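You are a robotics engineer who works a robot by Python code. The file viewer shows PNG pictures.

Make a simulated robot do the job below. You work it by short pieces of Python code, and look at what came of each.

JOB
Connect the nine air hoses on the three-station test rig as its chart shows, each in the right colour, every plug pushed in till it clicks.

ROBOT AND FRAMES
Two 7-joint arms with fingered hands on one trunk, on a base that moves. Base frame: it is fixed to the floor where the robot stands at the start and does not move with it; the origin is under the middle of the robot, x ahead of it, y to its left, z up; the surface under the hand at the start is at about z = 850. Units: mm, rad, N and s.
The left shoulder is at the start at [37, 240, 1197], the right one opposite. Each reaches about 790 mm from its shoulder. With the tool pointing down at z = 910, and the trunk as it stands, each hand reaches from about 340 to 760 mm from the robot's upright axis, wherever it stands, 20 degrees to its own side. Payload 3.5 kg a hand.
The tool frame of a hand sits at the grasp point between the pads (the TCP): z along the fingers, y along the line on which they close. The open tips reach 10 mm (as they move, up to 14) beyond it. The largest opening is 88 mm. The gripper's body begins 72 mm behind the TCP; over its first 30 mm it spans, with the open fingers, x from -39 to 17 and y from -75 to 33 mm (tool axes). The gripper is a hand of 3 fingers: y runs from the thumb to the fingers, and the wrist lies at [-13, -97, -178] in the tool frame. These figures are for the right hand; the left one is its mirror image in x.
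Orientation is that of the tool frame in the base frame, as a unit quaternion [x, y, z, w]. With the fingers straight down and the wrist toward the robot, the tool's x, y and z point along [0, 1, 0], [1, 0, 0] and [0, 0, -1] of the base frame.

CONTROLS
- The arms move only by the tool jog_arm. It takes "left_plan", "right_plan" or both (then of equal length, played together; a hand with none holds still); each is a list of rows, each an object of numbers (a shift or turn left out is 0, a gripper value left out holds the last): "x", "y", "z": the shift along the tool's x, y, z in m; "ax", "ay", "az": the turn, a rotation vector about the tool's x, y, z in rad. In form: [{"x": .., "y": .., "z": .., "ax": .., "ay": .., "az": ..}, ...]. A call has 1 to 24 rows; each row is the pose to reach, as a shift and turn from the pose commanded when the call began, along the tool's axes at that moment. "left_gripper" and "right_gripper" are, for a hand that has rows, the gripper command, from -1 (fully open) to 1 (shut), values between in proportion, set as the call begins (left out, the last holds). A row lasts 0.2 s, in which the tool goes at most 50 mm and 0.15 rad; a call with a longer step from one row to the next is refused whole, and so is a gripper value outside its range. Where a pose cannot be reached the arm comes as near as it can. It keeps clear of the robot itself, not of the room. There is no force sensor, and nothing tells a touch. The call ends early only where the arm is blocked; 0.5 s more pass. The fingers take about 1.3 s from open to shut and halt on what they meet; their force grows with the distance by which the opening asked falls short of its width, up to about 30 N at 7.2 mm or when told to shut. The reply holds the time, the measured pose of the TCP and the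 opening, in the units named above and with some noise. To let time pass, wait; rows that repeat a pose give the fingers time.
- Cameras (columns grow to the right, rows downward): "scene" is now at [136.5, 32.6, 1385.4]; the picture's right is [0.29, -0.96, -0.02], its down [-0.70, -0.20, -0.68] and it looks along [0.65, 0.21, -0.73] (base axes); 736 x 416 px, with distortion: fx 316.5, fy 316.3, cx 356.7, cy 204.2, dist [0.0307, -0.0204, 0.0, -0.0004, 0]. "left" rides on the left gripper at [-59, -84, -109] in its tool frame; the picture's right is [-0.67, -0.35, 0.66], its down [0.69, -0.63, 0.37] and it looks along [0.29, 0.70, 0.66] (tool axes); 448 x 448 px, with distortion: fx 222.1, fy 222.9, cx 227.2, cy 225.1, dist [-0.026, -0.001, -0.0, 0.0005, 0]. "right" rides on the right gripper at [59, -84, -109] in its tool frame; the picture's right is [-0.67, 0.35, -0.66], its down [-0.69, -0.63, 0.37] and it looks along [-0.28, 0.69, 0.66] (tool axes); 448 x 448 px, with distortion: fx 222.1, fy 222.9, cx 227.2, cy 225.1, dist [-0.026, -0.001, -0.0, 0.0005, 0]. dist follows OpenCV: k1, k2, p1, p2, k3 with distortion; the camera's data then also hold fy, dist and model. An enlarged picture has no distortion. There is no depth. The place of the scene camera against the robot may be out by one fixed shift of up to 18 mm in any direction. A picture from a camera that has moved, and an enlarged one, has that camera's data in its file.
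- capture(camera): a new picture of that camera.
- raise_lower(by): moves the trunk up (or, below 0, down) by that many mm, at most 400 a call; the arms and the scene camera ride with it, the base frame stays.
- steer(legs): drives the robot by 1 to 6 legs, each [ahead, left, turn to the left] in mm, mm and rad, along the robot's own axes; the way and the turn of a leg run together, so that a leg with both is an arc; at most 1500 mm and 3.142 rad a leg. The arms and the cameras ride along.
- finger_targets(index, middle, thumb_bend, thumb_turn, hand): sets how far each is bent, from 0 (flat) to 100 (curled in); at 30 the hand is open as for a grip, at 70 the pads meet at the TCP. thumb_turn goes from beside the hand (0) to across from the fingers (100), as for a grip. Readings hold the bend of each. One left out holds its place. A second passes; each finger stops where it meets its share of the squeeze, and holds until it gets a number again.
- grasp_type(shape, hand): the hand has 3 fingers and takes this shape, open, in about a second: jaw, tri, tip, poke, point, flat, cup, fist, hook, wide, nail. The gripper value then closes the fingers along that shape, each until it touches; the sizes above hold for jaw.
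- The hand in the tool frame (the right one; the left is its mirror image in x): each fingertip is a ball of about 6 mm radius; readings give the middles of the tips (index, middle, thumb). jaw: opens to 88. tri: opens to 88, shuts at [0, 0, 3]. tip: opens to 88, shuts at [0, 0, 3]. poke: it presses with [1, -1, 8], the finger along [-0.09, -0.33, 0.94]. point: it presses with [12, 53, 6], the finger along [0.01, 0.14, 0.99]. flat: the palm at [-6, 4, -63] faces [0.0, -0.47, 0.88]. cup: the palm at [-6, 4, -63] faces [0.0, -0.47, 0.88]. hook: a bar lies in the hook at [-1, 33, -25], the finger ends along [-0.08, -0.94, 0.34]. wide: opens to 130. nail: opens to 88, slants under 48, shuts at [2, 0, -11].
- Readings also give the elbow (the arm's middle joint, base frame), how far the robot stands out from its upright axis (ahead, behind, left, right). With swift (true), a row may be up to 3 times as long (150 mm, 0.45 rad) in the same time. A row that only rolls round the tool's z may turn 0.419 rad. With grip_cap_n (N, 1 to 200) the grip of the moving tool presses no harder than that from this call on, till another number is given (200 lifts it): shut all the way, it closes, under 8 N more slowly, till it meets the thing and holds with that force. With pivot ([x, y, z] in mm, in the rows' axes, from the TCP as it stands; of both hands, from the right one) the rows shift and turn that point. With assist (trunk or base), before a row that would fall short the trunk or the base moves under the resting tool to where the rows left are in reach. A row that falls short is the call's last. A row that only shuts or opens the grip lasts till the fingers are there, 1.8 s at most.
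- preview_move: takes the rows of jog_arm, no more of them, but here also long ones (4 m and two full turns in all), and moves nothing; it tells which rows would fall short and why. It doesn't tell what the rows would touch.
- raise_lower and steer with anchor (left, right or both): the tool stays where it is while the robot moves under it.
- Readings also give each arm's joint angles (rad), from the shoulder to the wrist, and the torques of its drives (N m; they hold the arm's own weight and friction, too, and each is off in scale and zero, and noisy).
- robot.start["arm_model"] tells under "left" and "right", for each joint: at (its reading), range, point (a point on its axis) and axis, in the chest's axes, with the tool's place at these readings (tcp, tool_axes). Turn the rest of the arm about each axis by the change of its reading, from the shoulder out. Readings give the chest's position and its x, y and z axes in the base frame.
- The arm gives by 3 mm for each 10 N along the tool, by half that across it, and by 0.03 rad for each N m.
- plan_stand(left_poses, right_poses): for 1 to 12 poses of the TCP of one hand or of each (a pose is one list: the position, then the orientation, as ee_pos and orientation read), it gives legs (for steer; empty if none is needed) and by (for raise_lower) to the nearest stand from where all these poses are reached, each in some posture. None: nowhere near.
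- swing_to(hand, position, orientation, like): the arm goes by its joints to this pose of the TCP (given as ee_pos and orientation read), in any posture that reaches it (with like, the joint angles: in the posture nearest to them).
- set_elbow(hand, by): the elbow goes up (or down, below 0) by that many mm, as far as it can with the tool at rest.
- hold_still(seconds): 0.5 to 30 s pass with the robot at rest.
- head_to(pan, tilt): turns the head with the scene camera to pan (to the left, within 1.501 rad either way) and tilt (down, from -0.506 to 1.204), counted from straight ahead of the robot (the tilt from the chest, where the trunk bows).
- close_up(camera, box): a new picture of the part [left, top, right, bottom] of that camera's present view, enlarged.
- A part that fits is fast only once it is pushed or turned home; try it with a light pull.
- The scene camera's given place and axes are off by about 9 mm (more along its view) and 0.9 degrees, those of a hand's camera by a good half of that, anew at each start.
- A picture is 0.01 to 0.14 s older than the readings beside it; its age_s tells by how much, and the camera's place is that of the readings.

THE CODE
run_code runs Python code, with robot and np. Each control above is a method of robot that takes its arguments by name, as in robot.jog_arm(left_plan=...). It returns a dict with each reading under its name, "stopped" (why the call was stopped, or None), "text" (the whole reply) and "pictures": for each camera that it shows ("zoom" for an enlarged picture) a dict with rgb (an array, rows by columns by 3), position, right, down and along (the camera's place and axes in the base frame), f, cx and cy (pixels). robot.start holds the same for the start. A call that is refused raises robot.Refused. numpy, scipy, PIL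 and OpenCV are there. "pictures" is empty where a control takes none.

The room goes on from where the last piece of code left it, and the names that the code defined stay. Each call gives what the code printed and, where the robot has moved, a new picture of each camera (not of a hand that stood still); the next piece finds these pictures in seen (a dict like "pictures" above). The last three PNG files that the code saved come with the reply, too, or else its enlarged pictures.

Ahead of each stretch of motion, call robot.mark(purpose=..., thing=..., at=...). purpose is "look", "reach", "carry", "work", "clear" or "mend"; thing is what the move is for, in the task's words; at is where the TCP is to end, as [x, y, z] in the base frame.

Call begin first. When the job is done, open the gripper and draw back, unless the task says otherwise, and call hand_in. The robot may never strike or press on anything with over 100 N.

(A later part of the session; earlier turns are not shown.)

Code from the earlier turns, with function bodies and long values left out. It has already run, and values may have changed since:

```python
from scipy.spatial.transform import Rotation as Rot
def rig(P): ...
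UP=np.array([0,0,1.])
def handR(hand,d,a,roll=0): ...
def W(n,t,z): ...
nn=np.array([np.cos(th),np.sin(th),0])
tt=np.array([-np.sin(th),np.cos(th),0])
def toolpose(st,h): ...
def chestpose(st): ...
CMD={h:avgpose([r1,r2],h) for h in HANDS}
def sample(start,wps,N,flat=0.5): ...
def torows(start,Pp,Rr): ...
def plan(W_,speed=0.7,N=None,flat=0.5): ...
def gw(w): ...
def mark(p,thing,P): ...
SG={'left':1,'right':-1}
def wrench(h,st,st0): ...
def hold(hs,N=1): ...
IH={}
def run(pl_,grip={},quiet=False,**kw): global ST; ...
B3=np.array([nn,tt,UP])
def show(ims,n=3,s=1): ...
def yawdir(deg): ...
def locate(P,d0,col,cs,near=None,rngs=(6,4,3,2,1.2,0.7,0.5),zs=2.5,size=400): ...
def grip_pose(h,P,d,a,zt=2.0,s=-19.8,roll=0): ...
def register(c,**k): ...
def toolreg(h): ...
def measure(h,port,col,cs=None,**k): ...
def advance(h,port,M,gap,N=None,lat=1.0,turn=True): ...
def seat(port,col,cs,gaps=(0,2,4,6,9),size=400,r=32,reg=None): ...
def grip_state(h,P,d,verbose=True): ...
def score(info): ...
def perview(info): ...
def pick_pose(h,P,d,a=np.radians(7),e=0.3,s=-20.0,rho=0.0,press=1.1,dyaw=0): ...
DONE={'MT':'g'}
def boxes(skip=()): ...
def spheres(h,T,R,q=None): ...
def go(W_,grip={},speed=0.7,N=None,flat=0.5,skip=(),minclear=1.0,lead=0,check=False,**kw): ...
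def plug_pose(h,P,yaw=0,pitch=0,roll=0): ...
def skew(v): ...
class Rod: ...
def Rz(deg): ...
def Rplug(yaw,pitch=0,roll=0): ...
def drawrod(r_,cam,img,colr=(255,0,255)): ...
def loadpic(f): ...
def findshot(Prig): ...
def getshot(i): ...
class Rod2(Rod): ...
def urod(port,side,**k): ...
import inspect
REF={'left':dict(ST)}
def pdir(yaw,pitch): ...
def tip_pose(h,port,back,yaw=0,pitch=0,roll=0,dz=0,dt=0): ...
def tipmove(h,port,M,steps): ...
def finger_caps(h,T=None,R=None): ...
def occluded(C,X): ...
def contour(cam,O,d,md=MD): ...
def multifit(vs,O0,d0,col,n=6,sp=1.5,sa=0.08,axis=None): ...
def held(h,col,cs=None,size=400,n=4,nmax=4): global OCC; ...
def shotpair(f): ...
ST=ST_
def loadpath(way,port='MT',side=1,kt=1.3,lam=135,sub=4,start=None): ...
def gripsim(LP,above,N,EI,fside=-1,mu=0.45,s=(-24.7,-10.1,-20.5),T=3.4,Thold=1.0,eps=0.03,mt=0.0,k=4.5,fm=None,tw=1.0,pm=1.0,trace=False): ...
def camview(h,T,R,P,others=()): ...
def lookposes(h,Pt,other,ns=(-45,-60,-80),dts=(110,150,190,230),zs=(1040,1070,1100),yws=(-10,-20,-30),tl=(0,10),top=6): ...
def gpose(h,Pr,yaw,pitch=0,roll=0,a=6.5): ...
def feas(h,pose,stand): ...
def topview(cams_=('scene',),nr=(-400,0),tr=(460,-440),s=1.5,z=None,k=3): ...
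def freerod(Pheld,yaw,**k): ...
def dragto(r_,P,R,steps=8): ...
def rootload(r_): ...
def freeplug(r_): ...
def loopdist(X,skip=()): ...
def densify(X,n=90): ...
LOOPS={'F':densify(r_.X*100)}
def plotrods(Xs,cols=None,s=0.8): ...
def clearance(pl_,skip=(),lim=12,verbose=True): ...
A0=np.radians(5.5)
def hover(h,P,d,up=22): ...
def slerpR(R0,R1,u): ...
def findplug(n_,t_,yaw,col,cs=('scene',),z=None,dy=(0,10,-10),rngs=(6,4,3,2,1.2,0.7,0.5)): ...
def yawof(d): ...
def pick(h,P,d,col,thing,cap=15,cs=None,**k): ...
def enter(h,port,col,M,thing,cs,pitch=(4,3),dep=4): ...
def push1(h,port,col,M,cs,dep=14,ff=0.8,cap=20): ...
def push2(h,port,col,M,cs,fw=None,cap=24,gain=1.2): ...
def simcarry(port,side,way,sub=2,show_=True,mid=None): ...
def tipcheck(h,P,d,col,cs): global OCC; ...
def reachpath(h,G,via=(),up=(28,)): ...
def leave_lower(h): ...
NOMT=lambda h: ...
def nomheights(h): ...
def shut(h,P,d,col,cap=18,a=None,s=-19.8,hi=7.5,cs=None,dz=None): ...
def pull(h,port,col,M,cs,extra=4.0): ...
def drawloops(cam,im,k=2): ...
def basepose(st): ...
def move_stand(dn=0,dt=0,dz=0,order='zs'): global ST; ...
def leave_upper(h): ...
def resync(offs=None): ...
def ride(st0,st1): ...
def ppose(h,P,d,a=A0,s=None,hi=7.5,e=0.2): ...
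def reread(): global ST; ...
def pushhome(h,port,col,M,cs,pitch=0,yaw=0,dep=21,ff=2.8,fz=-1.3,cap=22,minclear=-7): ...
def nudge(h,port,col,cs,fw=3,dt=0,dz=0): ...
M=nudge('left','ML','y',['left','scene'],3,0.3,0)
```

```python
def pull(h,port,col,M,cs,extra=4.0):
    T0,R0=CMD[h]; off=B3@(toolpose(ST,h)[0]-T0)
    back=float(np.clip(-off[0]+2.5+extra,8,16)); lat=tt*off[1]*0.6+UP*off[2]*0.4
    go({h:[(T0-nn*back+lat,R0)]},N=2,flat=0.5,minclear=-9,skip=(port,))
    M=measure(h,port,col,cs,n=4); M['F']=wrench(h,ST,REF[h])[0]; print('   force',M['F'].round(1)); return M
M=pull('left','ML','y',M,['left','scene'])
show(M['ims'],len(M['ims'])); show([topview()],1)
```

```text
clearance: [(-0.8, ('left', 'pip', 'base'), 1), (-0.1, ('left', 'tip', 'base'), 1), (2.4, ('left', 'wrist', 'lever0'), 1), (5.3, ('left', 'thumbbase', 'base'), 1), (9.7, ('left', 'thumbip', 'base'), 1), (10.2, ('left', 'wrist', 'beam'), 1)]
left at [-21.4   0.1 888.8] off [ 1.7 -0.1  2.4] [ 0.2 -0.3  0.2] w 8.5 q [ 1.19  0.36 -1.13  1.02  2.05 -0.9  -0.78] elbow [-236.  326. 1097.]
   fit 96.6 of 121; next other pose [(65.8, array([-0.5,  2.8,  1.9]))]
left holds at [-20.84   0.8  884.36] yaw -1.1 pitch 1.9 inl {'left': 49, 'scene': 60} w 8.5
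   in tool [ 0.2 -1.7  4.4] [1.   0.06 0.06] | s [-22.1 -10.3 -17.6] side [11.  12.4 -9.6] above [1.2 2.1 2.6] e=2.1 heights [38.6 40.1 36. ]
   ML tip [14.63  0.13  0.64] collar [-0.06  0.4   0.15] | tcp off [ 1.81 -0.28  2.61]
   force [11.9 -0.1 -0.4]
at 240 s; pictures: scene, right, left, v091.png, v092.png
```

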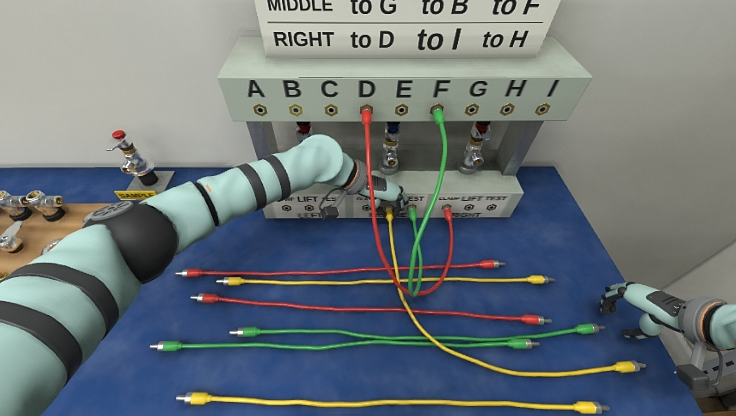

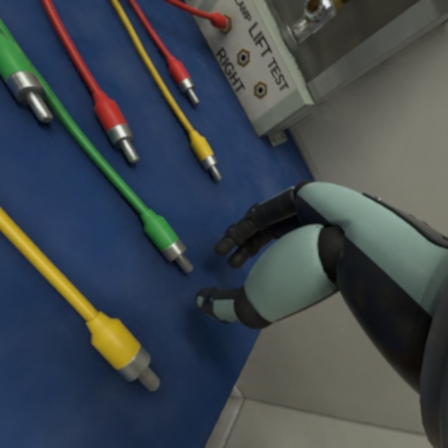

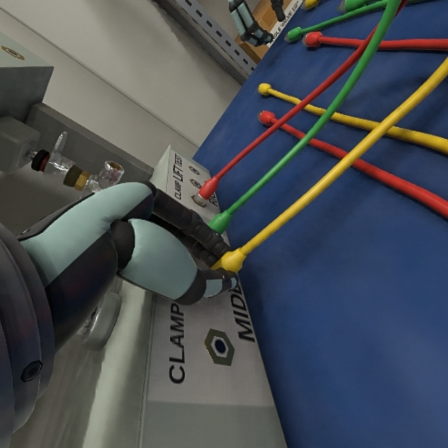

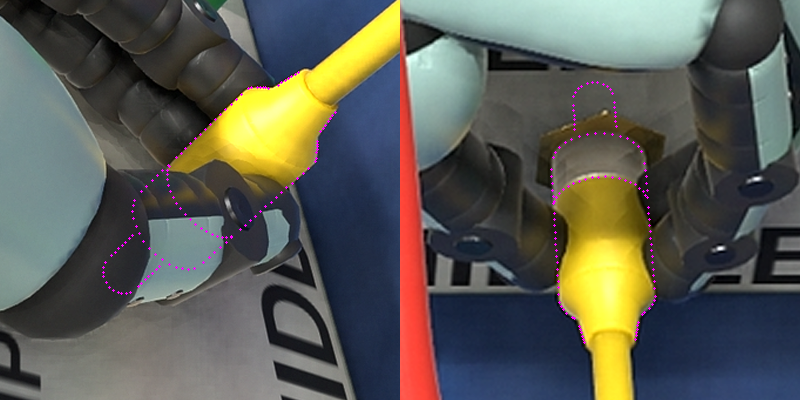

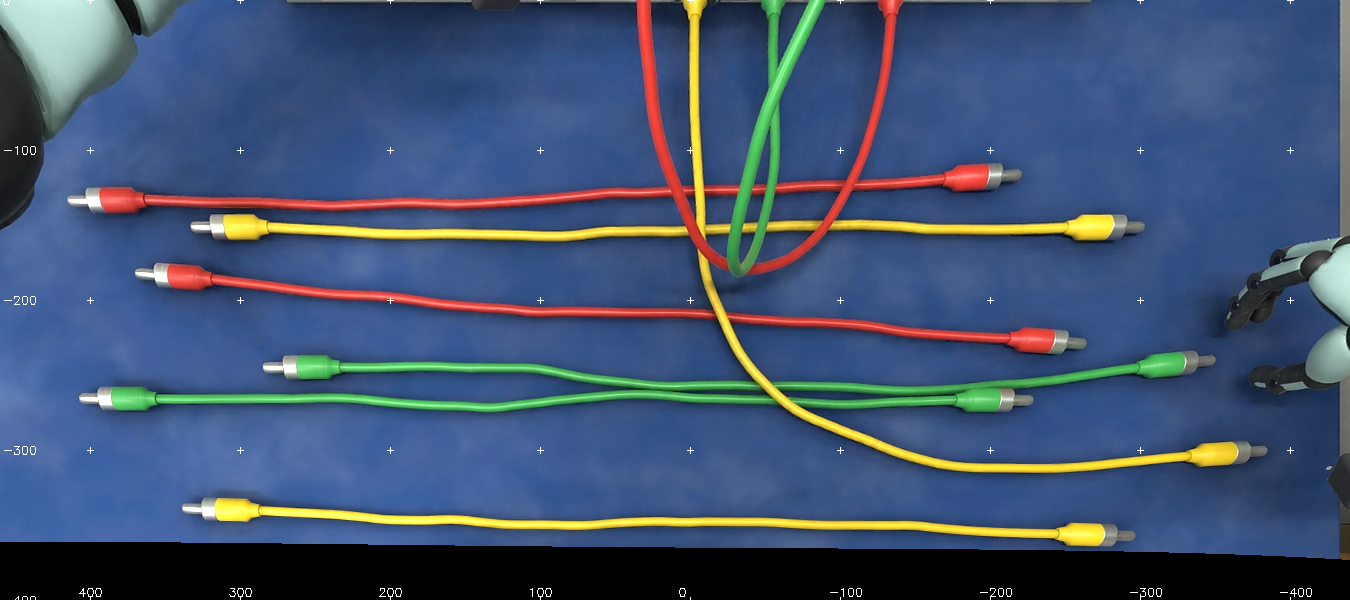

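```python
DONE['ML']='y'
PR,dR,ims=findplug(-304,-346,-85,'y',('right','scene'))
h='right'; G=ppose(h,PR,yawdir(yawof(dR)),a=np.radians(5.5),s=-19.5); IH[h]=((PR-G[0])@G[1],dR@G[1]); print(rig(G[0]))
def chain(h,segs,speed=0.8):
    """preview of several moves in a row, thinned to 24 rows"""
    st=CMD[h]; Ps=[];Rs=[]
    for w in segs:
        P_,R_,c=sample(st,w,max(2,int(np.ceil(sample(st,w,4)[2]/1.6))),1.0); Ps+=list(P_); Rs+=list(R_); st=w[-1]
    print(len(Ps),'rows',robot.preview_move(**{h+'_plan':torows(CMD[h],Ps[:24],Rs[:24])})['text'][:420]); return np.array(Ps),np.array(Rs)
wB=lambda h:[plug_pose(h,W(-275,-318,893),-78,6),plug_pose(h,W(-205,-215,1015),-50,18),plug_pose(h,W(-160,-90,1135),-22,24),plug_pose(h,W(-122,40,1162),-4,23),plug_pose(h,W(-75,143,1122),0,18),tip_pose(h,'B',9,0,13)]
Ps,Rs=chain(h,[reachpath(h,G),wB(h),[tip_pose(h,'B',-21,0,0)]])
print(clearance({h:(Ps,Rs)},('B',)))
c_,C_=chestpose(ST); print([round(np.linalg.norm(C_.T@(T+R@[13*SG[h],-97,-178]-c_)-[39.5,239*SG[h],1.4])) for T,R in zip(Ps,Rs)])
show(ims,2)
```

```text
plug at [-303.85 -345.03  856.57] yaw -87.0 pitch 0.6 inl [69, 37] / 220
[-303.05 -345.95  860.78]
14 rows right hand would fall short: row 10, 11, 12, 13, 14 (row 10: joint 1, 2 at its end (1 is at the shoulder); short by 59.0 mm and 0.087 rad; another posture of the arm reaches the last pose; with assist the robot looks for a place from which the rows are in reach)
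right fingertips at the last pose, as now bent (base frame): [[530.0, 412.0, 1122.0], [542.0, 418.0, 1123.0], [551.0, 379.0, 1123.0]]
   clearance: [(-1.2, ('right', 'tip', 'beam'), 14), (-1.1, ('right', 'pip', 'beam'), 14), (3.0, ('both', 'wrist', 'tip'), 12), (3.4, ('right', 'thumbbase', 'beam'), 14), (3.9, ('both', 'forearm', 'tip'), 12), (7.2, ('right', 'thumbip', 'beam'), 14)]
-1.2255427664510874
[277, 277, 250, 229, 222, 229, 249, 286, 332, 380, 431, 510, 542, 574]
at 240 s; pictures: scene, v093.png
```

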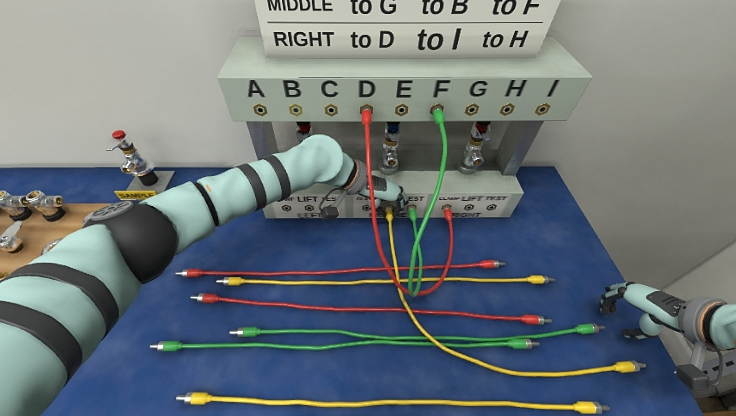

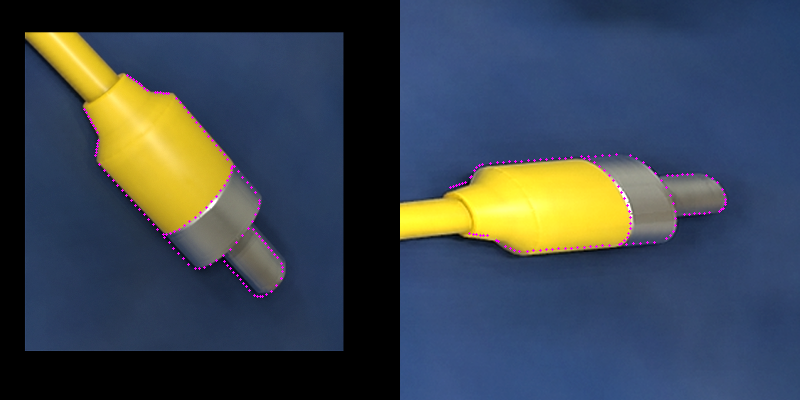

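```python
def shifted(w,dn=0,dt=0,dz=0): return [(T-nn*dn-tt*dt-UP*dz,R) for T,R in w]
wayB=[([-278,-328,892],-78,6),([-205,-285,965],-52,15),([-150,-185,1085],-28,21),([-125,-60,1152],-10,23),([-110,55,1160],-2,22),([-72,143,1122],0,18)]
wB=lambda h:[plug_pose(h,W(*p),y,pt) for p,y,pt in wayB]+[tip_pose(h,'B',9,0,13)]
h='right'
Ps,Rs=chain(h,[shifted(s_,dt=50) for s_ in (reachpath(h,G),wB(h),[tip_pose(h,'B',-21,0,0)])])
print([round(np.linalg.norm(C_.T@(T+R@[13*SG[h],-97,-178]-c_)-[39.5,239*SG[h],1.4])) for T,R in zip(Ps,Rs)])
r2_,Xs2=simcarry('ML',-1,[(list(rig(PR)),-85,0)]+wayB+[([-43,165,1112],0,14),([-20.5,165,1120.9],0,0)])
```

```text
14 rows every row is in reach
right fingertips at the last pose, as now bent (base frame): [[551.0, 367.0, 1122.0], [564.0, 373.0, 1123.0], [573.0, 334.0, 1123.0]]
[302, 311, 289, 290, 295, 296, 304, 320, 341, 368, 409, 488, 521, 555]
[-291. -337.  874.] [-82.   3.] load [2.5 3.3 0.1] F 125.0 {'F': 35, 'D': 38}
[-278. -328.  892.] [-78.   6.] load [2.9 4.3 0. ] F 132.0 {'F': 38, 'D': 40}
[-242. -306.  928.] [-65.  10.] load [ 3.   5.8 -0.4] F 140.0 {'F': 41, 'D': 42}
[-205. -285.  965.] [-52.  15.] load [ 2.3  6.8 -0.9] F 144.0 {'F': 42, 'D': 44}
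[-178. -235. 1025.] [-40.  18.] load [ 3.   8.4 -2.1] F 152.0 {'F': 44, 'D': 46}
[-150. -185. 1085.] [-28.  21.] load [ 2.8  9.8 -3.4] F 165.0 {'F': 38, 'D': 42}
[-138. -122. 1118.] [-19.  22.] load [ 3.4 10.  -4.6] F 170.0 {'F': 35, 'D': 41}
[-125.  -60. 1152.] [-10.  23.] load [ 3.2  9.4 -5.8] F 171.0 {'F': 26, 'D': 33}
[-118.   -2. 1156.] [-6. 22.] load [ 3.3  8.4 -6.9] F 165.0 {'F': 33, 'D': 39}
[-110.   55. 1160.] [-2. 22.] load [ 2.8  7.5 -8. ] F 159.0 {'F': 48, 'D': 47}
[ -91.   99. 1141.] [-1. 20.] load [ 2.7  6.4 -8.8] F 151.0 {'F': 48, 'D': 55}
[ -72.  143. 1122.] [ 0. 18.] load [ 1.9  5.6 -9.7] F 143.0 {'F': 48, 'D': 78}
[ -58.  154. 1117.] [ 0. 16.] load [  1.6   5.4 -10. ] F 140.0 {'F': 48, 'D': 80}
[ -43.  165. 1112.] [ 0. 14.] load [  1.4   5.3 -10.3] F 137.0 {'F': 48, 'D': 81}
[ -32.  165. 1116.] [0. 7.] load [  0.9   6.9 -10.3] F 138.0 {'F': 48, 'D': 75}
[ -20.  165. 1121.] [0. 0.] load [  0.4   8.5 -10.3] F 181.0 {'F': 48, 'D': 68}
at 240 s; pictures: scene
```

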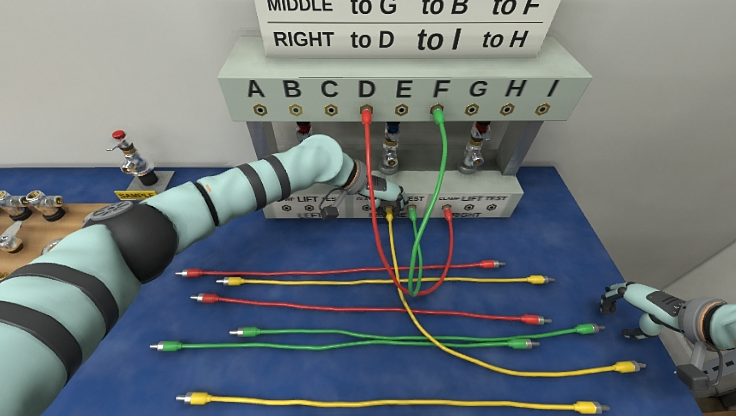

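```python
T0,R0=CMD['left']; RLw=handR('left',yawdir(85),A0)
WL=leave_lower('left')+[(W(-112,130,935),slerpR(R0,RLw,0.35)),(W(-136,322,935),RLw)]
h='right'; G=ppose(h,PR,yawdir(-85.5),a=np.radians(5.5),s=-19.5)
mark('clear','yellow hose plug in MIDDLE LIFT',WL[-1][0])
go({'left':WL,'right':[(G[0]+UP*30-tt*48,G[1])]},grip={'left':gw(24)},lead=2,skip=('ML',),speed=0.7,minclear=0)
mark('reach','yellow hose plug for port B',G[0])
move_stand(dt=50)
PR,dR,ims=findplug(*rig(PR)[:2],-85.5,'y',('right','scene'))
grip_state(h,PR,dR)
g_=seat('ML','y',['scene'])
show(ims+g_[3],3)
```

```text
clearance: [(7.3, ('left', 'pip', 'base'), 1), (7.9, ('left', 'tip', 'base'), 1), (10.2, ('left', 'wrist', 'lever0'), 1)]
left at [-139.   319.8  937.5] off [-3.  -2.2  2.5] [-0.1 -0.2  0. ] w 26.1 q [ 0.92  1.34 -1.14  2.29  1.02 -1.41  1.66] elbow [-371.  574. 1184.]
right at [-308.6 -395.3  891.3] off [-5.6 -1.4  0.5] [ 0.1  0.2 -0.1] w 25.4 q [-0.14  2.11 -0.89  2.28 -0.48 -0.49  2.45] elbow [-504. -439. 1340.]
left at [-138.6  377.6  936. ] off [-3.  -2.2  2.5] [-0.  -0.1 -0.5] w 26.1 q [ 0.92  1.33 -1.14  2.29  1.03 -1.42  1.66] elbow [-369.  625. 1183.]
right at [-307.6 -341.6  892.6] off [-5.6 -1.4  0.5] [-0.2  0.2 -0.7] w 25.4 q [-0.14  2.11 -0.89  2.28 -0.48 -0.49  2.45] elbow [-501. -387. 1341.]
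base [-564.1  126.5] heading 0.25 chest [-571.2  125.2 1211.8] [-287.0, 168.0]
plug at [-304.34 -344.51  857.22] yaw -86.2 pitch 0.3 inl [66, 99] / 183
   in tool [-0.2  2.6 35.5] [-1.   -0.01  0.09] | s [-29.5 -15.3 -24.1] side [ 16.4  16.9 -22.8] above [32.  32.7 33.7] e=33.0 heights [40.  40.8 41.9]
SEAT ML gap 0.48 side [ 0.18 -0.06] yaw,pitch [-0.7 -0.1] inl [41]
at 248 s; pictures: scene, right, left, v094.png
```

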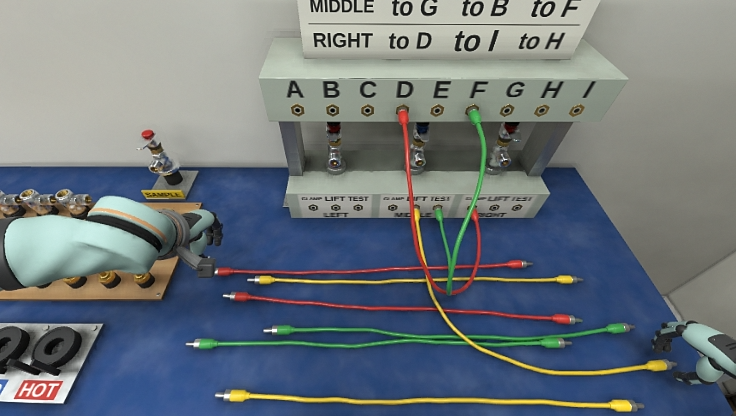

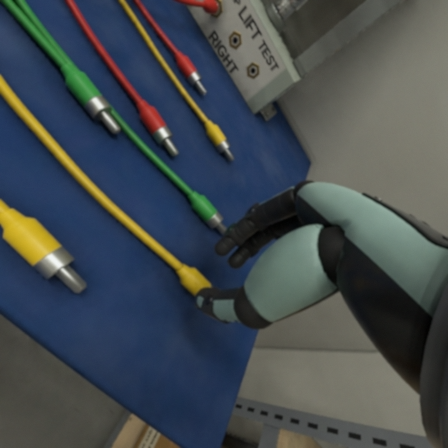

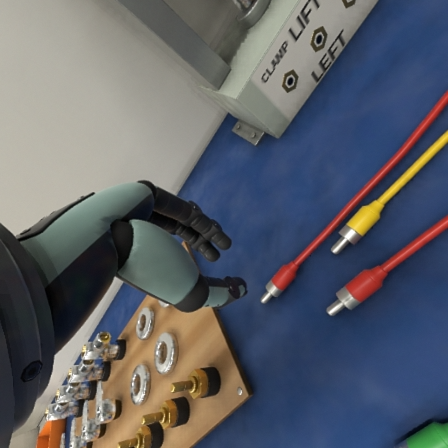

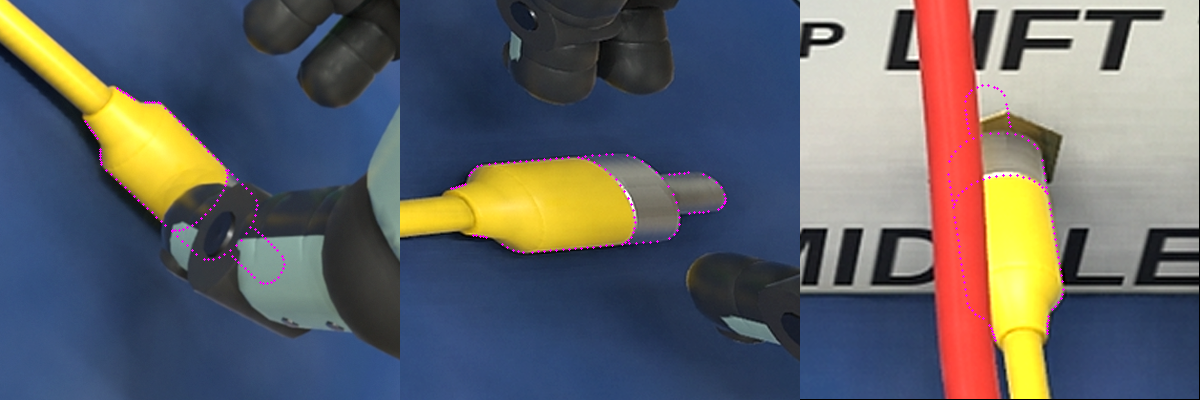

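```python
CMD['right']=(CMD['right'][0]+np.array([-4.6,-1.0,0.3])@B3,CMD['right'][1]); CMD['left']=(CMD['left'][0]+np.array([-2.4,-1.4,1.8])@B3,CMD['left'][1])
h='right'; G=ppose(h,PR,yawdir(yawof(dR)),a=np.radians(5.5),s=-19.5); IH[h]=((PR-G[0])@G[1],dR@G[1])
Ps,Rs=chain(h,[[G],wB(h),[tip_pose(h,'B',-21,0,0)]])
pl_=plan({h:wB(h)},0.8); print(len(pl_[h][0]),robot.preview_move(right_plan=torows(CMD[h],*pl_[h]))['text'][:300])
```

```text
14 rows every row is in reach
right fingertips at the last pose, as now bent (base frame): [[538.0, 412.0, 1120.0], [550.0, 418.0, 1121.0], [559.0, 379.0, 1121.0]]
24 every row is in reach
right fingertips at the last pose, as now bent (base frame): [[512.0, 400.0, 1111.0], [524.0, 406.0, 1116.0], [532.0, 367.0, 1114.0]]
at 248 s; pictures: scene
```

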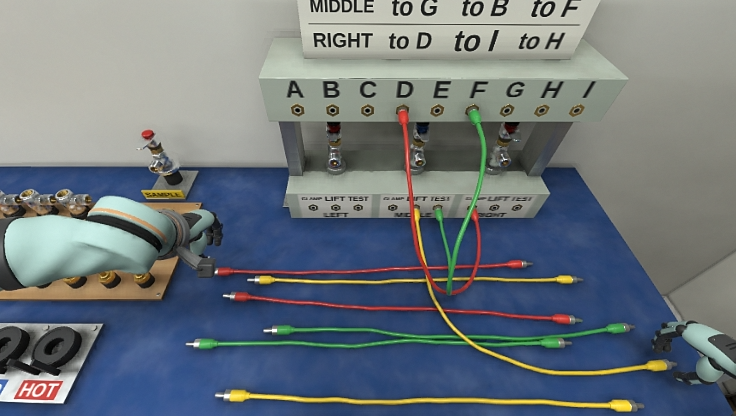

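```python
h='right'
go({h:[(G[0]+UP*0.3,G[1])]},N=3,flat=0.5)
PR,dR,L,side,ims=tipcheck(h,PR,dR,'y',[h,'scene']); print(nomheights(h))
show(ims,2)
```

```text
right at [-303.8 -349.6  860.9] off [-0.2 -4.2 -0.2] [ 0.2  0.2 -0.5] w 25.4 q [-0.18  1.97 -0.84  2.2  -0.37 -0.49  2.28] elbow [-510. -403. 1301.]
plug at [-304.59 -344.28  857.63] yaw -86.0 pitch -0.2 inl [57, 87] / 185
   in tool [ 4.9 -0.2  1.8] [-1.    0.01  0.09] | s [-20.7  -6.9 -16.5] side [ 19.9  19.5 -20. ] above [-1.2 -0.3  0.6] e=-0.1 heights [7.3 8.1 9.2]
[7.6  9.57 9.55]
at 249 s; pictures: scene, right, v095.png
```

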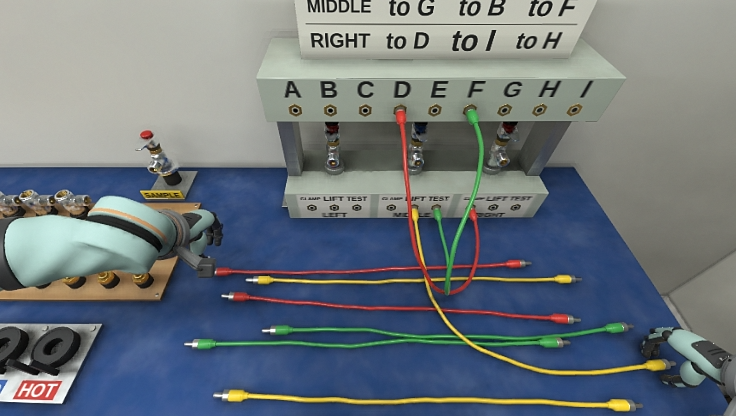

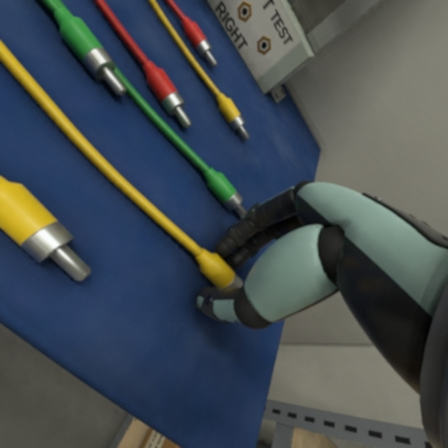

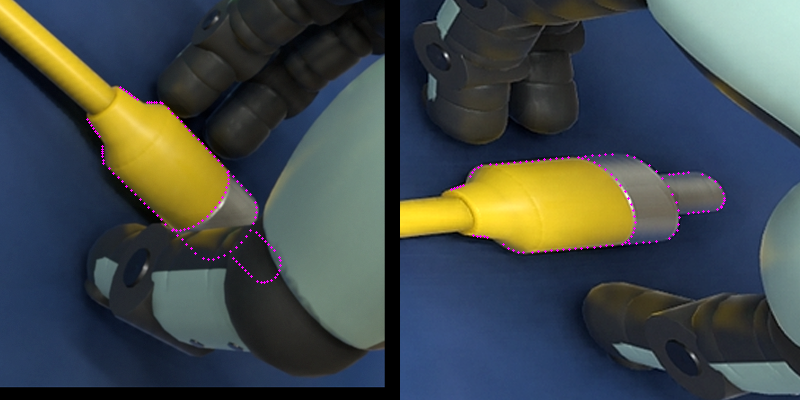

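```python
CMD['right']=(CMD['right'][0]-tt*3.5,CMD['right'][1]); CMD['left']=(CMD['left'][0]-tt*3.5,CMD['left'][1])
_src=inspect.getsource(shut).replace("np.array([T1,T1]),np.array([R1]*2)","np.array([T1]*3),np.array([R1]*3)"); exec(_src)
O,d,ims=shut('right',PR,dR,'y',cap=20,s=-19.3,dz=0.0)
show(ims,2)
```

```text
correct along -3.5 side 0.0 dz 0.0
right at [-302.4 -345.5  861.4] off [ 1.4 -0.1  0.3] [ 0.2  0.1 -0.6] w 11.5 q [-0.18  1.97 -0.84  2.21 -0.35 -0.51  2.26] elbow [-510. -403. 1301.]
   fit 109.5 of 145; next other pose [(46.2, array([ 4. ,  1.4, -5.4]))]
right holds at [-305.14 -345.01  856.42] yaw -86.4 pitch 1.0 inl {'right': 25, 'scene': 96} w 11.5
   in tool [-0.1 -2.1  3.6] [-1.    0.01  0.08] | s [-26.1 -11.8 -20.9] side [ 13.2  13.8 -13.4] above [-1.   1.8  0.9] e=0.4 heights [6.2 9.2 8.2]
   tips [[5.3, 11.1, 4.2], [-9.1, 11.8, 2.5], [-0.1, -15.5, 2.7]] [ 8.1 10.1 10. ]
at 250 s; pictures: scene, right, v096.png
```

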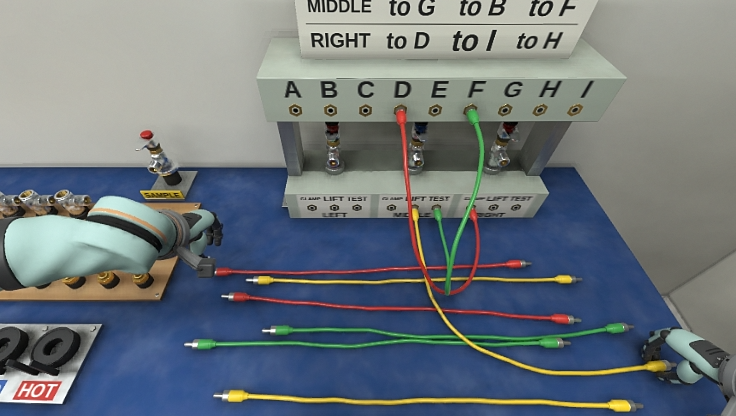

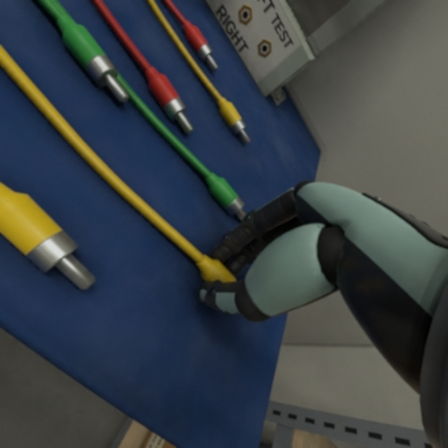

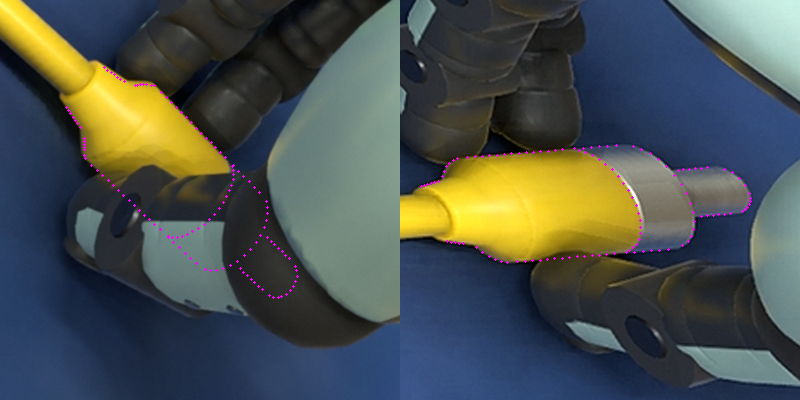

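```python
h='right'; T0,R0=CMD[h]; T1=T0+d*1.9
run({h:(np.array([T0+d*0.5,T1]),np.array([R0,R0]))},grip={h:gw(19)})
run(hold([h],2),grip={h:1},grip_cap_n=20)
IH[h]=(IH[h][0]+[1.9,0.8,0],IH[h][1])
O,d,ims=held(h,'y',[h,'scene'],n=4); print(ST[h+'_fingertips'],nomheights(h))
show(ims,2)
```

```text
right at [-303.8 -346.5  861.6] off [-0.2  0.9  0.5] [ 0.3  0.3 -0.6] w 19.0 q [-0.18  1.96 -0.84  2.2  -0.36 -0.5   2.27] elbow [-510. -404. 1300.]
right at [-302.4 -345.2  861.6] off [1.2 2.2 0.5] [ 0.2  0.1 -0.7] w 10.2 q [-0.18  1.97 -0.84  2.21 -0.36 -0.5   2.28] elbow [-513. -402. 1299.]
   fit 79.6 of 109; next other pose [(52.3, array([-5. ,  1.1,  6.5]))]
right holds at [-302.93 -347.    855.44] yaw -83.9 pitch 1.4 inl {'right': 13, 'scene': 75} w 10.2
   in tool [0.4 1.2 6.1] [-1.    0.05  0.07] | s [-25.8 -10.  -21.1] side [  8.6   9.5 -13.5] above [0.9 4.7 4.3] e=3.3 heights [ 7.  11.3 10.7]
[[5.8, 9.6, 4.9], [-10.2, 11.2, 2.1], [-0.2, -12.3, 1.8]] [ 8.32 10.3  10.22]
at 252 s; pictures: scene, v097.png
```

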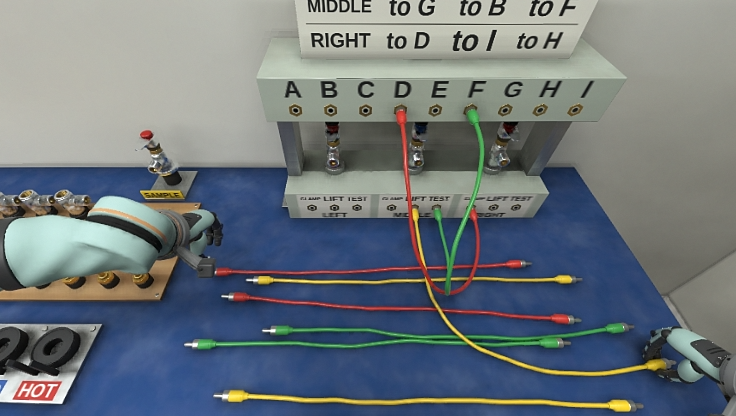

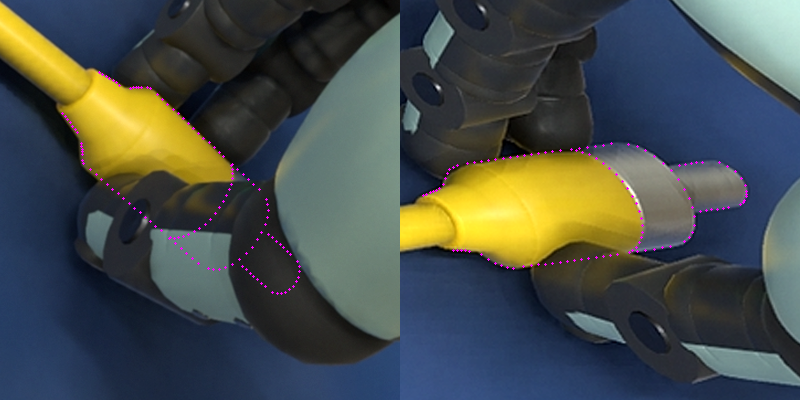

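```python
_s=inspect.getsource(multifit).replace("prior=lambda O,d:np.r_[(O+d*SREF-O0-d0*SREF)/5,(d-d0)/0.3]","prior=lambda O,d:np.r_[(O+d*SREF-O0-d0*SREF)/5,(d-d0)/0.3,XP[0](O+d*SREF,d)]"); XP=[lambda P,d:[]]; exec(_s)
_s=inspect.getsource(held).replace("OCC=finger_caps(h,T,R)","OCC=finger_caps(h,T,R); tp_=np.array(ST[h+'_fingertips']); ym=0.5*(0.65*tp_[0,1]+0.35*tp_[1,1]+tp_[2,1])-0.3; XP[0]=(lambda P,d:[(((P-T)@R)[1]-ym)/0.35]) if 3<ST[h+'_width']<15 else (lambda P,d:[])"); exec(_s)
h='right'; IH[h]=(np.array([1.6,-0.9,3.8]),np.array([-0.997,0.02,0.075]))
wp=wB(h)
mark('carry','yellow hose plug to port B',wp[-1][0])
go({h:wp},speed=0.95)
M=measure(h,'B','y',[h,'scene','left'],n=8); print(ST[h+'_fingertips'])
show(M['ims'],len(M['ims']))
```

```text
right at [ -37.5  161.2 1115. ] off [ 5.6 -4.6 -2. ] [ 0.2 -0.2 -0.4] w 7.8 q [ 1.44  0.57 -0.87  1.51  1.83 -1.42 -0.07] elbow [-216. -172. 1199.]
   fit 63.6 of 92; next other pose [(36.2, array([-1.6, -1.8,  8.9]))]
right holds at [ -37.98  162.56 1109.01] yaw -0.9 pitch 7.9 inl {'right': 21, 'scene': 52} w 7.8
   in tool [1.6 0.2 4.9] [-0.99  0.01  0.16] | s [-24.6 -10.6 -19.4] side [  9.7  10.  -10. ] above [0.6 4.6 3. ] e=2.5 heights [260.  265.9 263.1]
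   B tip [-2.82 -2.97 -6.98] collar [-17.38  -2.74  -9.  ] | tcp off [ 5.23 -3.52 -2.86]
[[5.3, 9.8, 3.7], [-9.1, 10.3, 2.0], [-0.4, -9.8, 2.1]]
at 258 s; pictures: scene, right, v098.png
```

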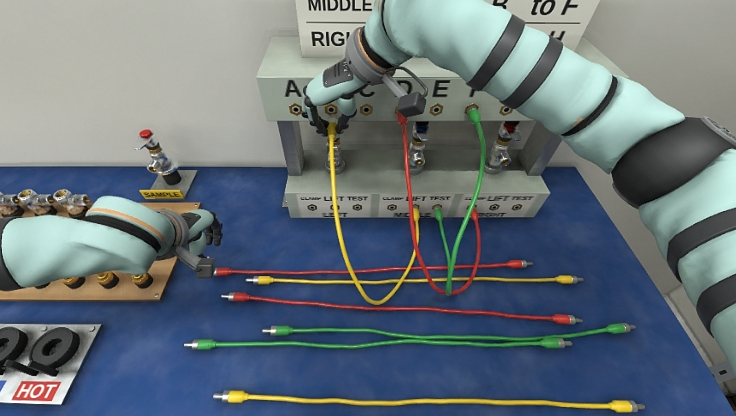

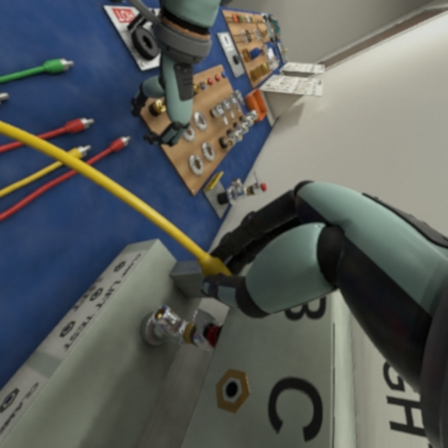

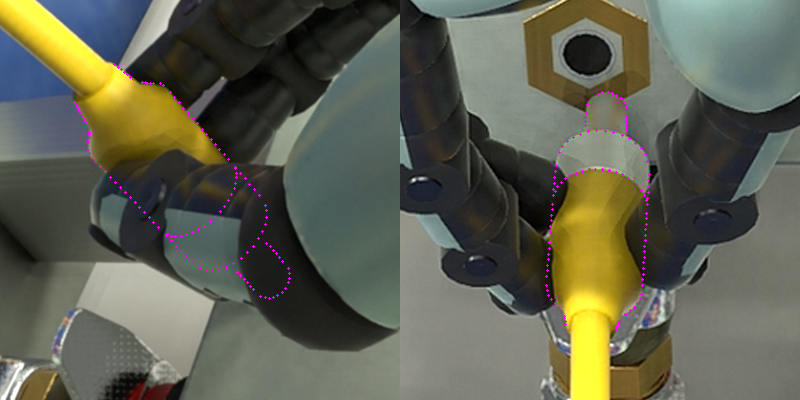

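```python
h='right'
mark('work','yellow hose plug into port B',tipmove(h,'B',M,[(15,0,0)])[0][0]); REF[h]=dict(ST)
go({h:tipmove(h,'B',M,[(-4,0,6.5,0.3),(-2,0,6,0.5),(3.5,0,5,0.5)])},N=5,flat=0.6)
M=measure(h,'B','y',[h,'scene'],n=8); print(wrench(h,ST,REF[h])[0].round(1),ST[h+'_fingertips'])
show(M['ims'],len(M['ims']))
```

```text
right at [ -32.6  165.7 1126. ] off [ 4.2 -2.6 -0.3] [-0.  -0.1 -0.8] w 7.8 q [ 1.48  0.54 -0.87  1.42  1.92 -1.47 -0.1 ] elbow [-214. -164. 1208.]
   fit 61.0 of 81; next other pose [(35.9, array([ 0.4,  2.6, -3.2]))]
right holds at [ -33.8   165.73 1119.77] yaw -1.0 pitch 3.5 inl {'right': 30, 'scene': 36} w 7.8
   in tool [1.7 0.1 4.8] [-0.98 -0.    0.19] | s [-24.5 -10.7 -19.2] side [ 9.7 10.3 -9.9] above [0.4 4.8 3. ] e=2.5 heights [270.8 276.1 273.8]
   B tip [1.63 0.1  1.09] collar [-13.04   0.36   0.18] | tcp off [ 3.48 -2.65 -1.43]
[ 0.1 -0.5 -0.5] [[5.3, 9.8, 3.7], [-9.1, 10.3, 2.0], [-0.4, -9.8, 2.1]]
at 259 s; pictures: scene, right, v099.png
```

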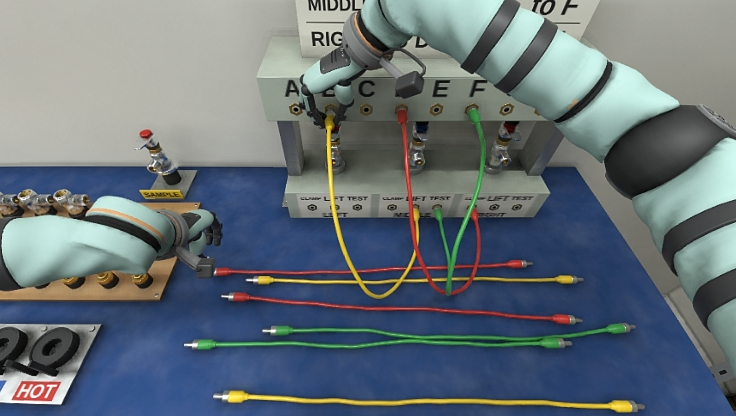

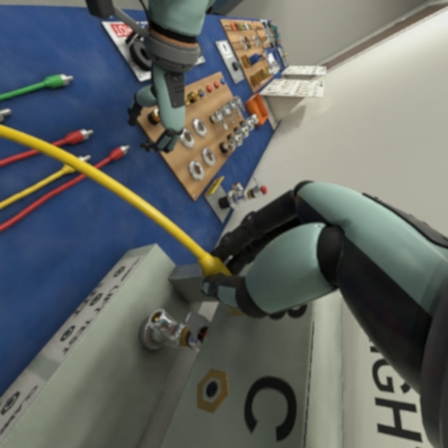

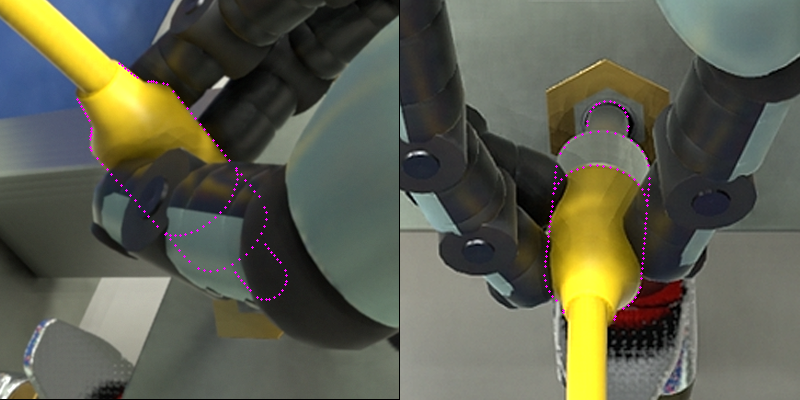

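```python
def absorb(h,v,rz=0): CMD[h]=(CMD[h][0]+np.array(v,float)@B3,Rot.from_euler('z',rz,degrees=True).as_matrix()@CMD[h][1])
absorb('right',(4.6,-3.2,-0.8),-0.5)
M=pushhome('right','B','y',M,['right','scene'],pitch=0,dep=21.5,ff=1.5,fz=-1.0,cap=21)
show(M['ims'],len(M['ims']))
```

```text
clearance: [(-2.7, ('right', 'tip', 'beam'), 6), (1.2, ('right', 'pip', 'beam'), 6), (7.1, ('right', 'thumbip', 'beam'), 6), (7.2, ('right', 'thumbbase', 'beam'), 6)]
right at [ -20.7  164.4 1127.1] off [-8.6  1.6  1.6] [0.4 0.  0.1] w 7.7 q [ 1.51  0.48 -0.85  1.23  2.03 -1.52 -0.21] elbow [-212. -146. 1213.]
   fit 60.5 of 82; next other pose [(48.2, array([-1. , -5.1,  4.9]))]
right holds at [ -24.5   165.78 1121.43] yaw -1.9 pitch -0.4 inl {'right': 41, 'scene': 26} w 7.7
   in tool [5.3 0.5 4.5] [-0.98 -0.04  0.19] | s [-22.3  -9.4 -20.5] side [ 10.3  10.1 -11.2] above [0.6 4.9 2.8] e=2.5 heights [273.1 277.3 275. ]
   B tip [10.98 -0.38  0.3 ] collar [-3.71  0.1   0.4 ] | tcp off [-8.04  2.37  1.33]
   force [-15.6  -0.9  -0.9] [0.29 0.05 0.04]
at 261 s; pictures: scene, right, v100.png
```

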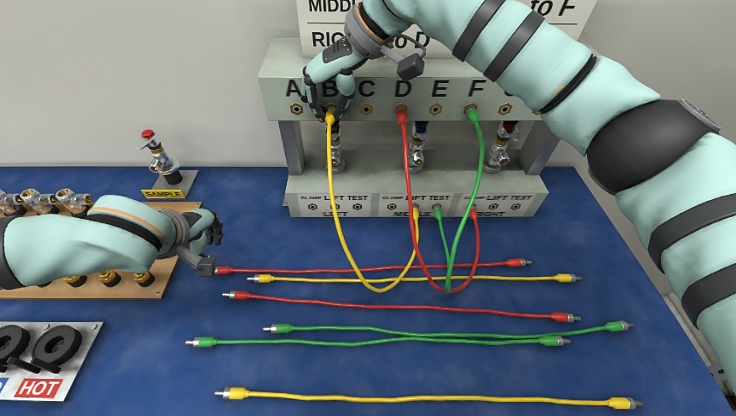

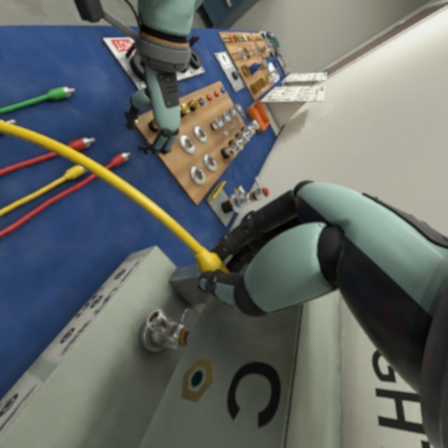

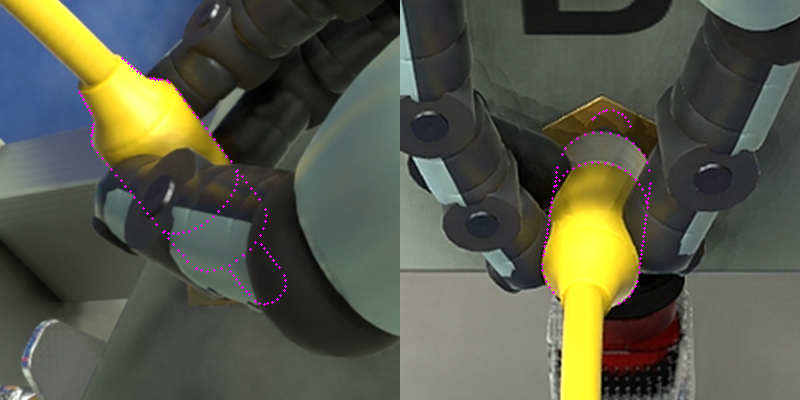

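```python
def nudge(h,port,col,cs,fw=3,dt=0,dz=0,cap=None):
    T0,R0=CMD[h]; kw=dict(grip={h:1},grip_cap_n=cap) if cap else {}
    go({h:[(T0+nn*fw*0.35+(tt*dt+UP*dz)*0.8,R0),(T0+nn*fw+tt*dt+UP*dz,R0)]},N=2,flat=0.5,minclear=-12,skip=(port,),**kw)
    M=measure(h,port,col,cs,n=4); Wr=wrench(h,ST,REF[h]); M['F']=Wr[0]; print('   force',Wr[0].round(1),Wr[1].round(2)); return M
M=nudge('right','B','y',['right','scene'],4.5,-1.6,-0.7,cap=24)
show(M['ims'],len(M['ims']))
```

```text
clearance: [(-6.0, ('right', 'tip', 'beam'), 2), (-3.3, ('right', 'pip', 'beam'), 2), (2.6, ('right', 'thumbip', 'beam'), 2), (2.8, ('right', 'thumbbase', 'beam'), 2), (9.4, ('right', 'palm', 'beam'), 2)]
right at [ -15.5  163.7 1128.1] off [-7.9  2.4  3.3] [0.3 0.1 0.2] w 7.3 q [ 1.51  0.48 -0.85  1.21  2.04 -1.52 -0.23] elbow [-212. -142. 1213.]
   fit 56.8 of 81; next other pose [(51.7, array([ 0. ,  1. , -0.8]))]
right holds at [ -20.65  165.4  1121.  ] yaw -0.5 pitch -1.8 inl {'right': 44, 'scene': 19} w 7.3
   in tool [5.7 0.7 4.5] [-0.98 -0.02  0.22] | s [-21.7  -6.  -19.8] side [ 10.2   9.8 -10.1] above [0.7 5.5 2.9] e=2.7 heights [272.7 277.  274.7]
   B tip [14.83  0.09 -1.  ] collar [ 0.14  0.22 -0.54] | tcp off [-8.31  3.39  1.61]
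   force [-13.6   3.1   0.3] [-0.16  0.77  0.47]
at 262 s; pictures: scene, right, v101.png
```

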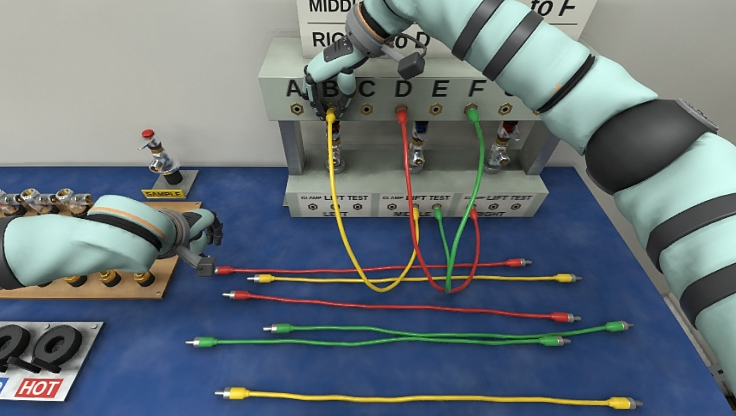

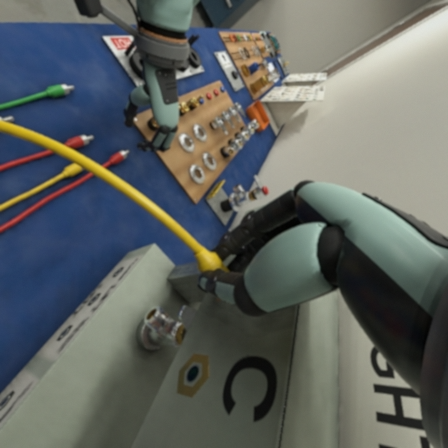

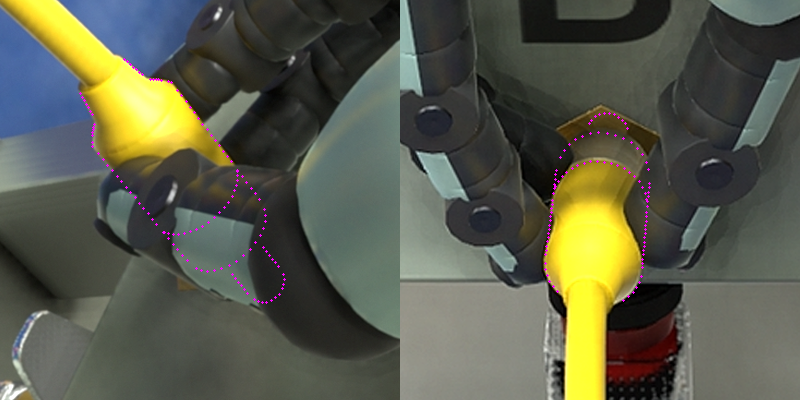

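```python
M=pull('right','B','y',M,['right','scene'],extra=4.5)
LOOPS['B']=densify(r2_.X*100)
ims=M['ims']
PL,dL,im2=findplug(-134,378,90,'r',('left','scene'))
fr=freerod(list(rig(PL)),90); Xs=[fr.X*100]
for P_,y_,p_,ro in (([-135,362,895],78,6,0),([-125,260,925],42,12,-5),([-90,130,905],14,9,-12),([-47,48,885],0,4,-14),([-21,48,885],0,0,-14)):
    dragto(fr,P_,Rplug(y_,p_,ro)); Xs.append(fr.X*100); print(P_,rootload(fr).round(1),freeplug(fr),loopdist(fr.X*100))
show(ims+im2,4); show([plotrods(Xs)],1)
```

```text
clearance: [(0.2, ('right', 'tip', 'beam'), 1), (4.1, ('right', 'pip', 'beam'), 1), (9.9, ('right', 'thumbbase', 'beam'), 1), (10.0, ('right', 'thumbip', 'beam'), 1)]
right at [ -19.4  163.7 1126. ] off [ 3.1  1.  -0.1] [ 0.3 -0.1 -0.1] w 6.8 q [ 1.5   0.51 -0.85  1.29  2.02 -1.52 -0.17] elbow [-213. -148. 1213.]
   fit 41.3 of 65; next other pose [(40.2, array([-1. , -7.1,  7.7]))]
right holds at [ -20.71  164.5  1120.68] yaw 2.1 pitch -1.5 inl {'right': 32, 'scene': 14} w 6.8
   in tool [2.7 0.9 5. ] [-0.98  0.03  0.21] | s [-23.8  -7.8 -20.2] side [ 10.5   9.6 -10.2] above [1.1 4.4 2.8] e=2.6 heights [272.8 275.7 274.4]
   B tip [14.75  0.79 -1.1 ] collar [ 0.07  0.26 -0.72] | tcp off [ 3.44  0.88 -0.01]
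   force [7.  3.2 1.5]
plug at [-136.61  375.19  857.78] yaw 91.1 pitch -0.1 inl [107, 34] / 197
[-135, 362, 895] [ 2.2  4.3 -0. ] (array([-137., -190.,  855.]), -91) {'F': 17, 'D': 19, 'B': 26}
[-125, 260, 925] [1.4 5.4 0. ] (array([-122., -249.,  855.]), -82) {'F': 18, 'D': 19, 'B': 40}
[-90, 130, 905] [-1.   3.8  0. ] (array([-104., -281.,  855.]), -51) {'F': 58, 'D': 71, 'B': 31}
[-47, 48, 885] [-2.1  3.1  0. ] (array([-105., -286.,  855.]), -39) {'F': 57, 'D': 61, 'B': 13}
[-21, 48, 885] [ 0.2  5.  -0. ] (array([-109., -291.,  855.]), -36) {'F': 42, 'D': 47, 'B': 10}
at 263 s; pictures: scene, left, v102.png, v103.png
```

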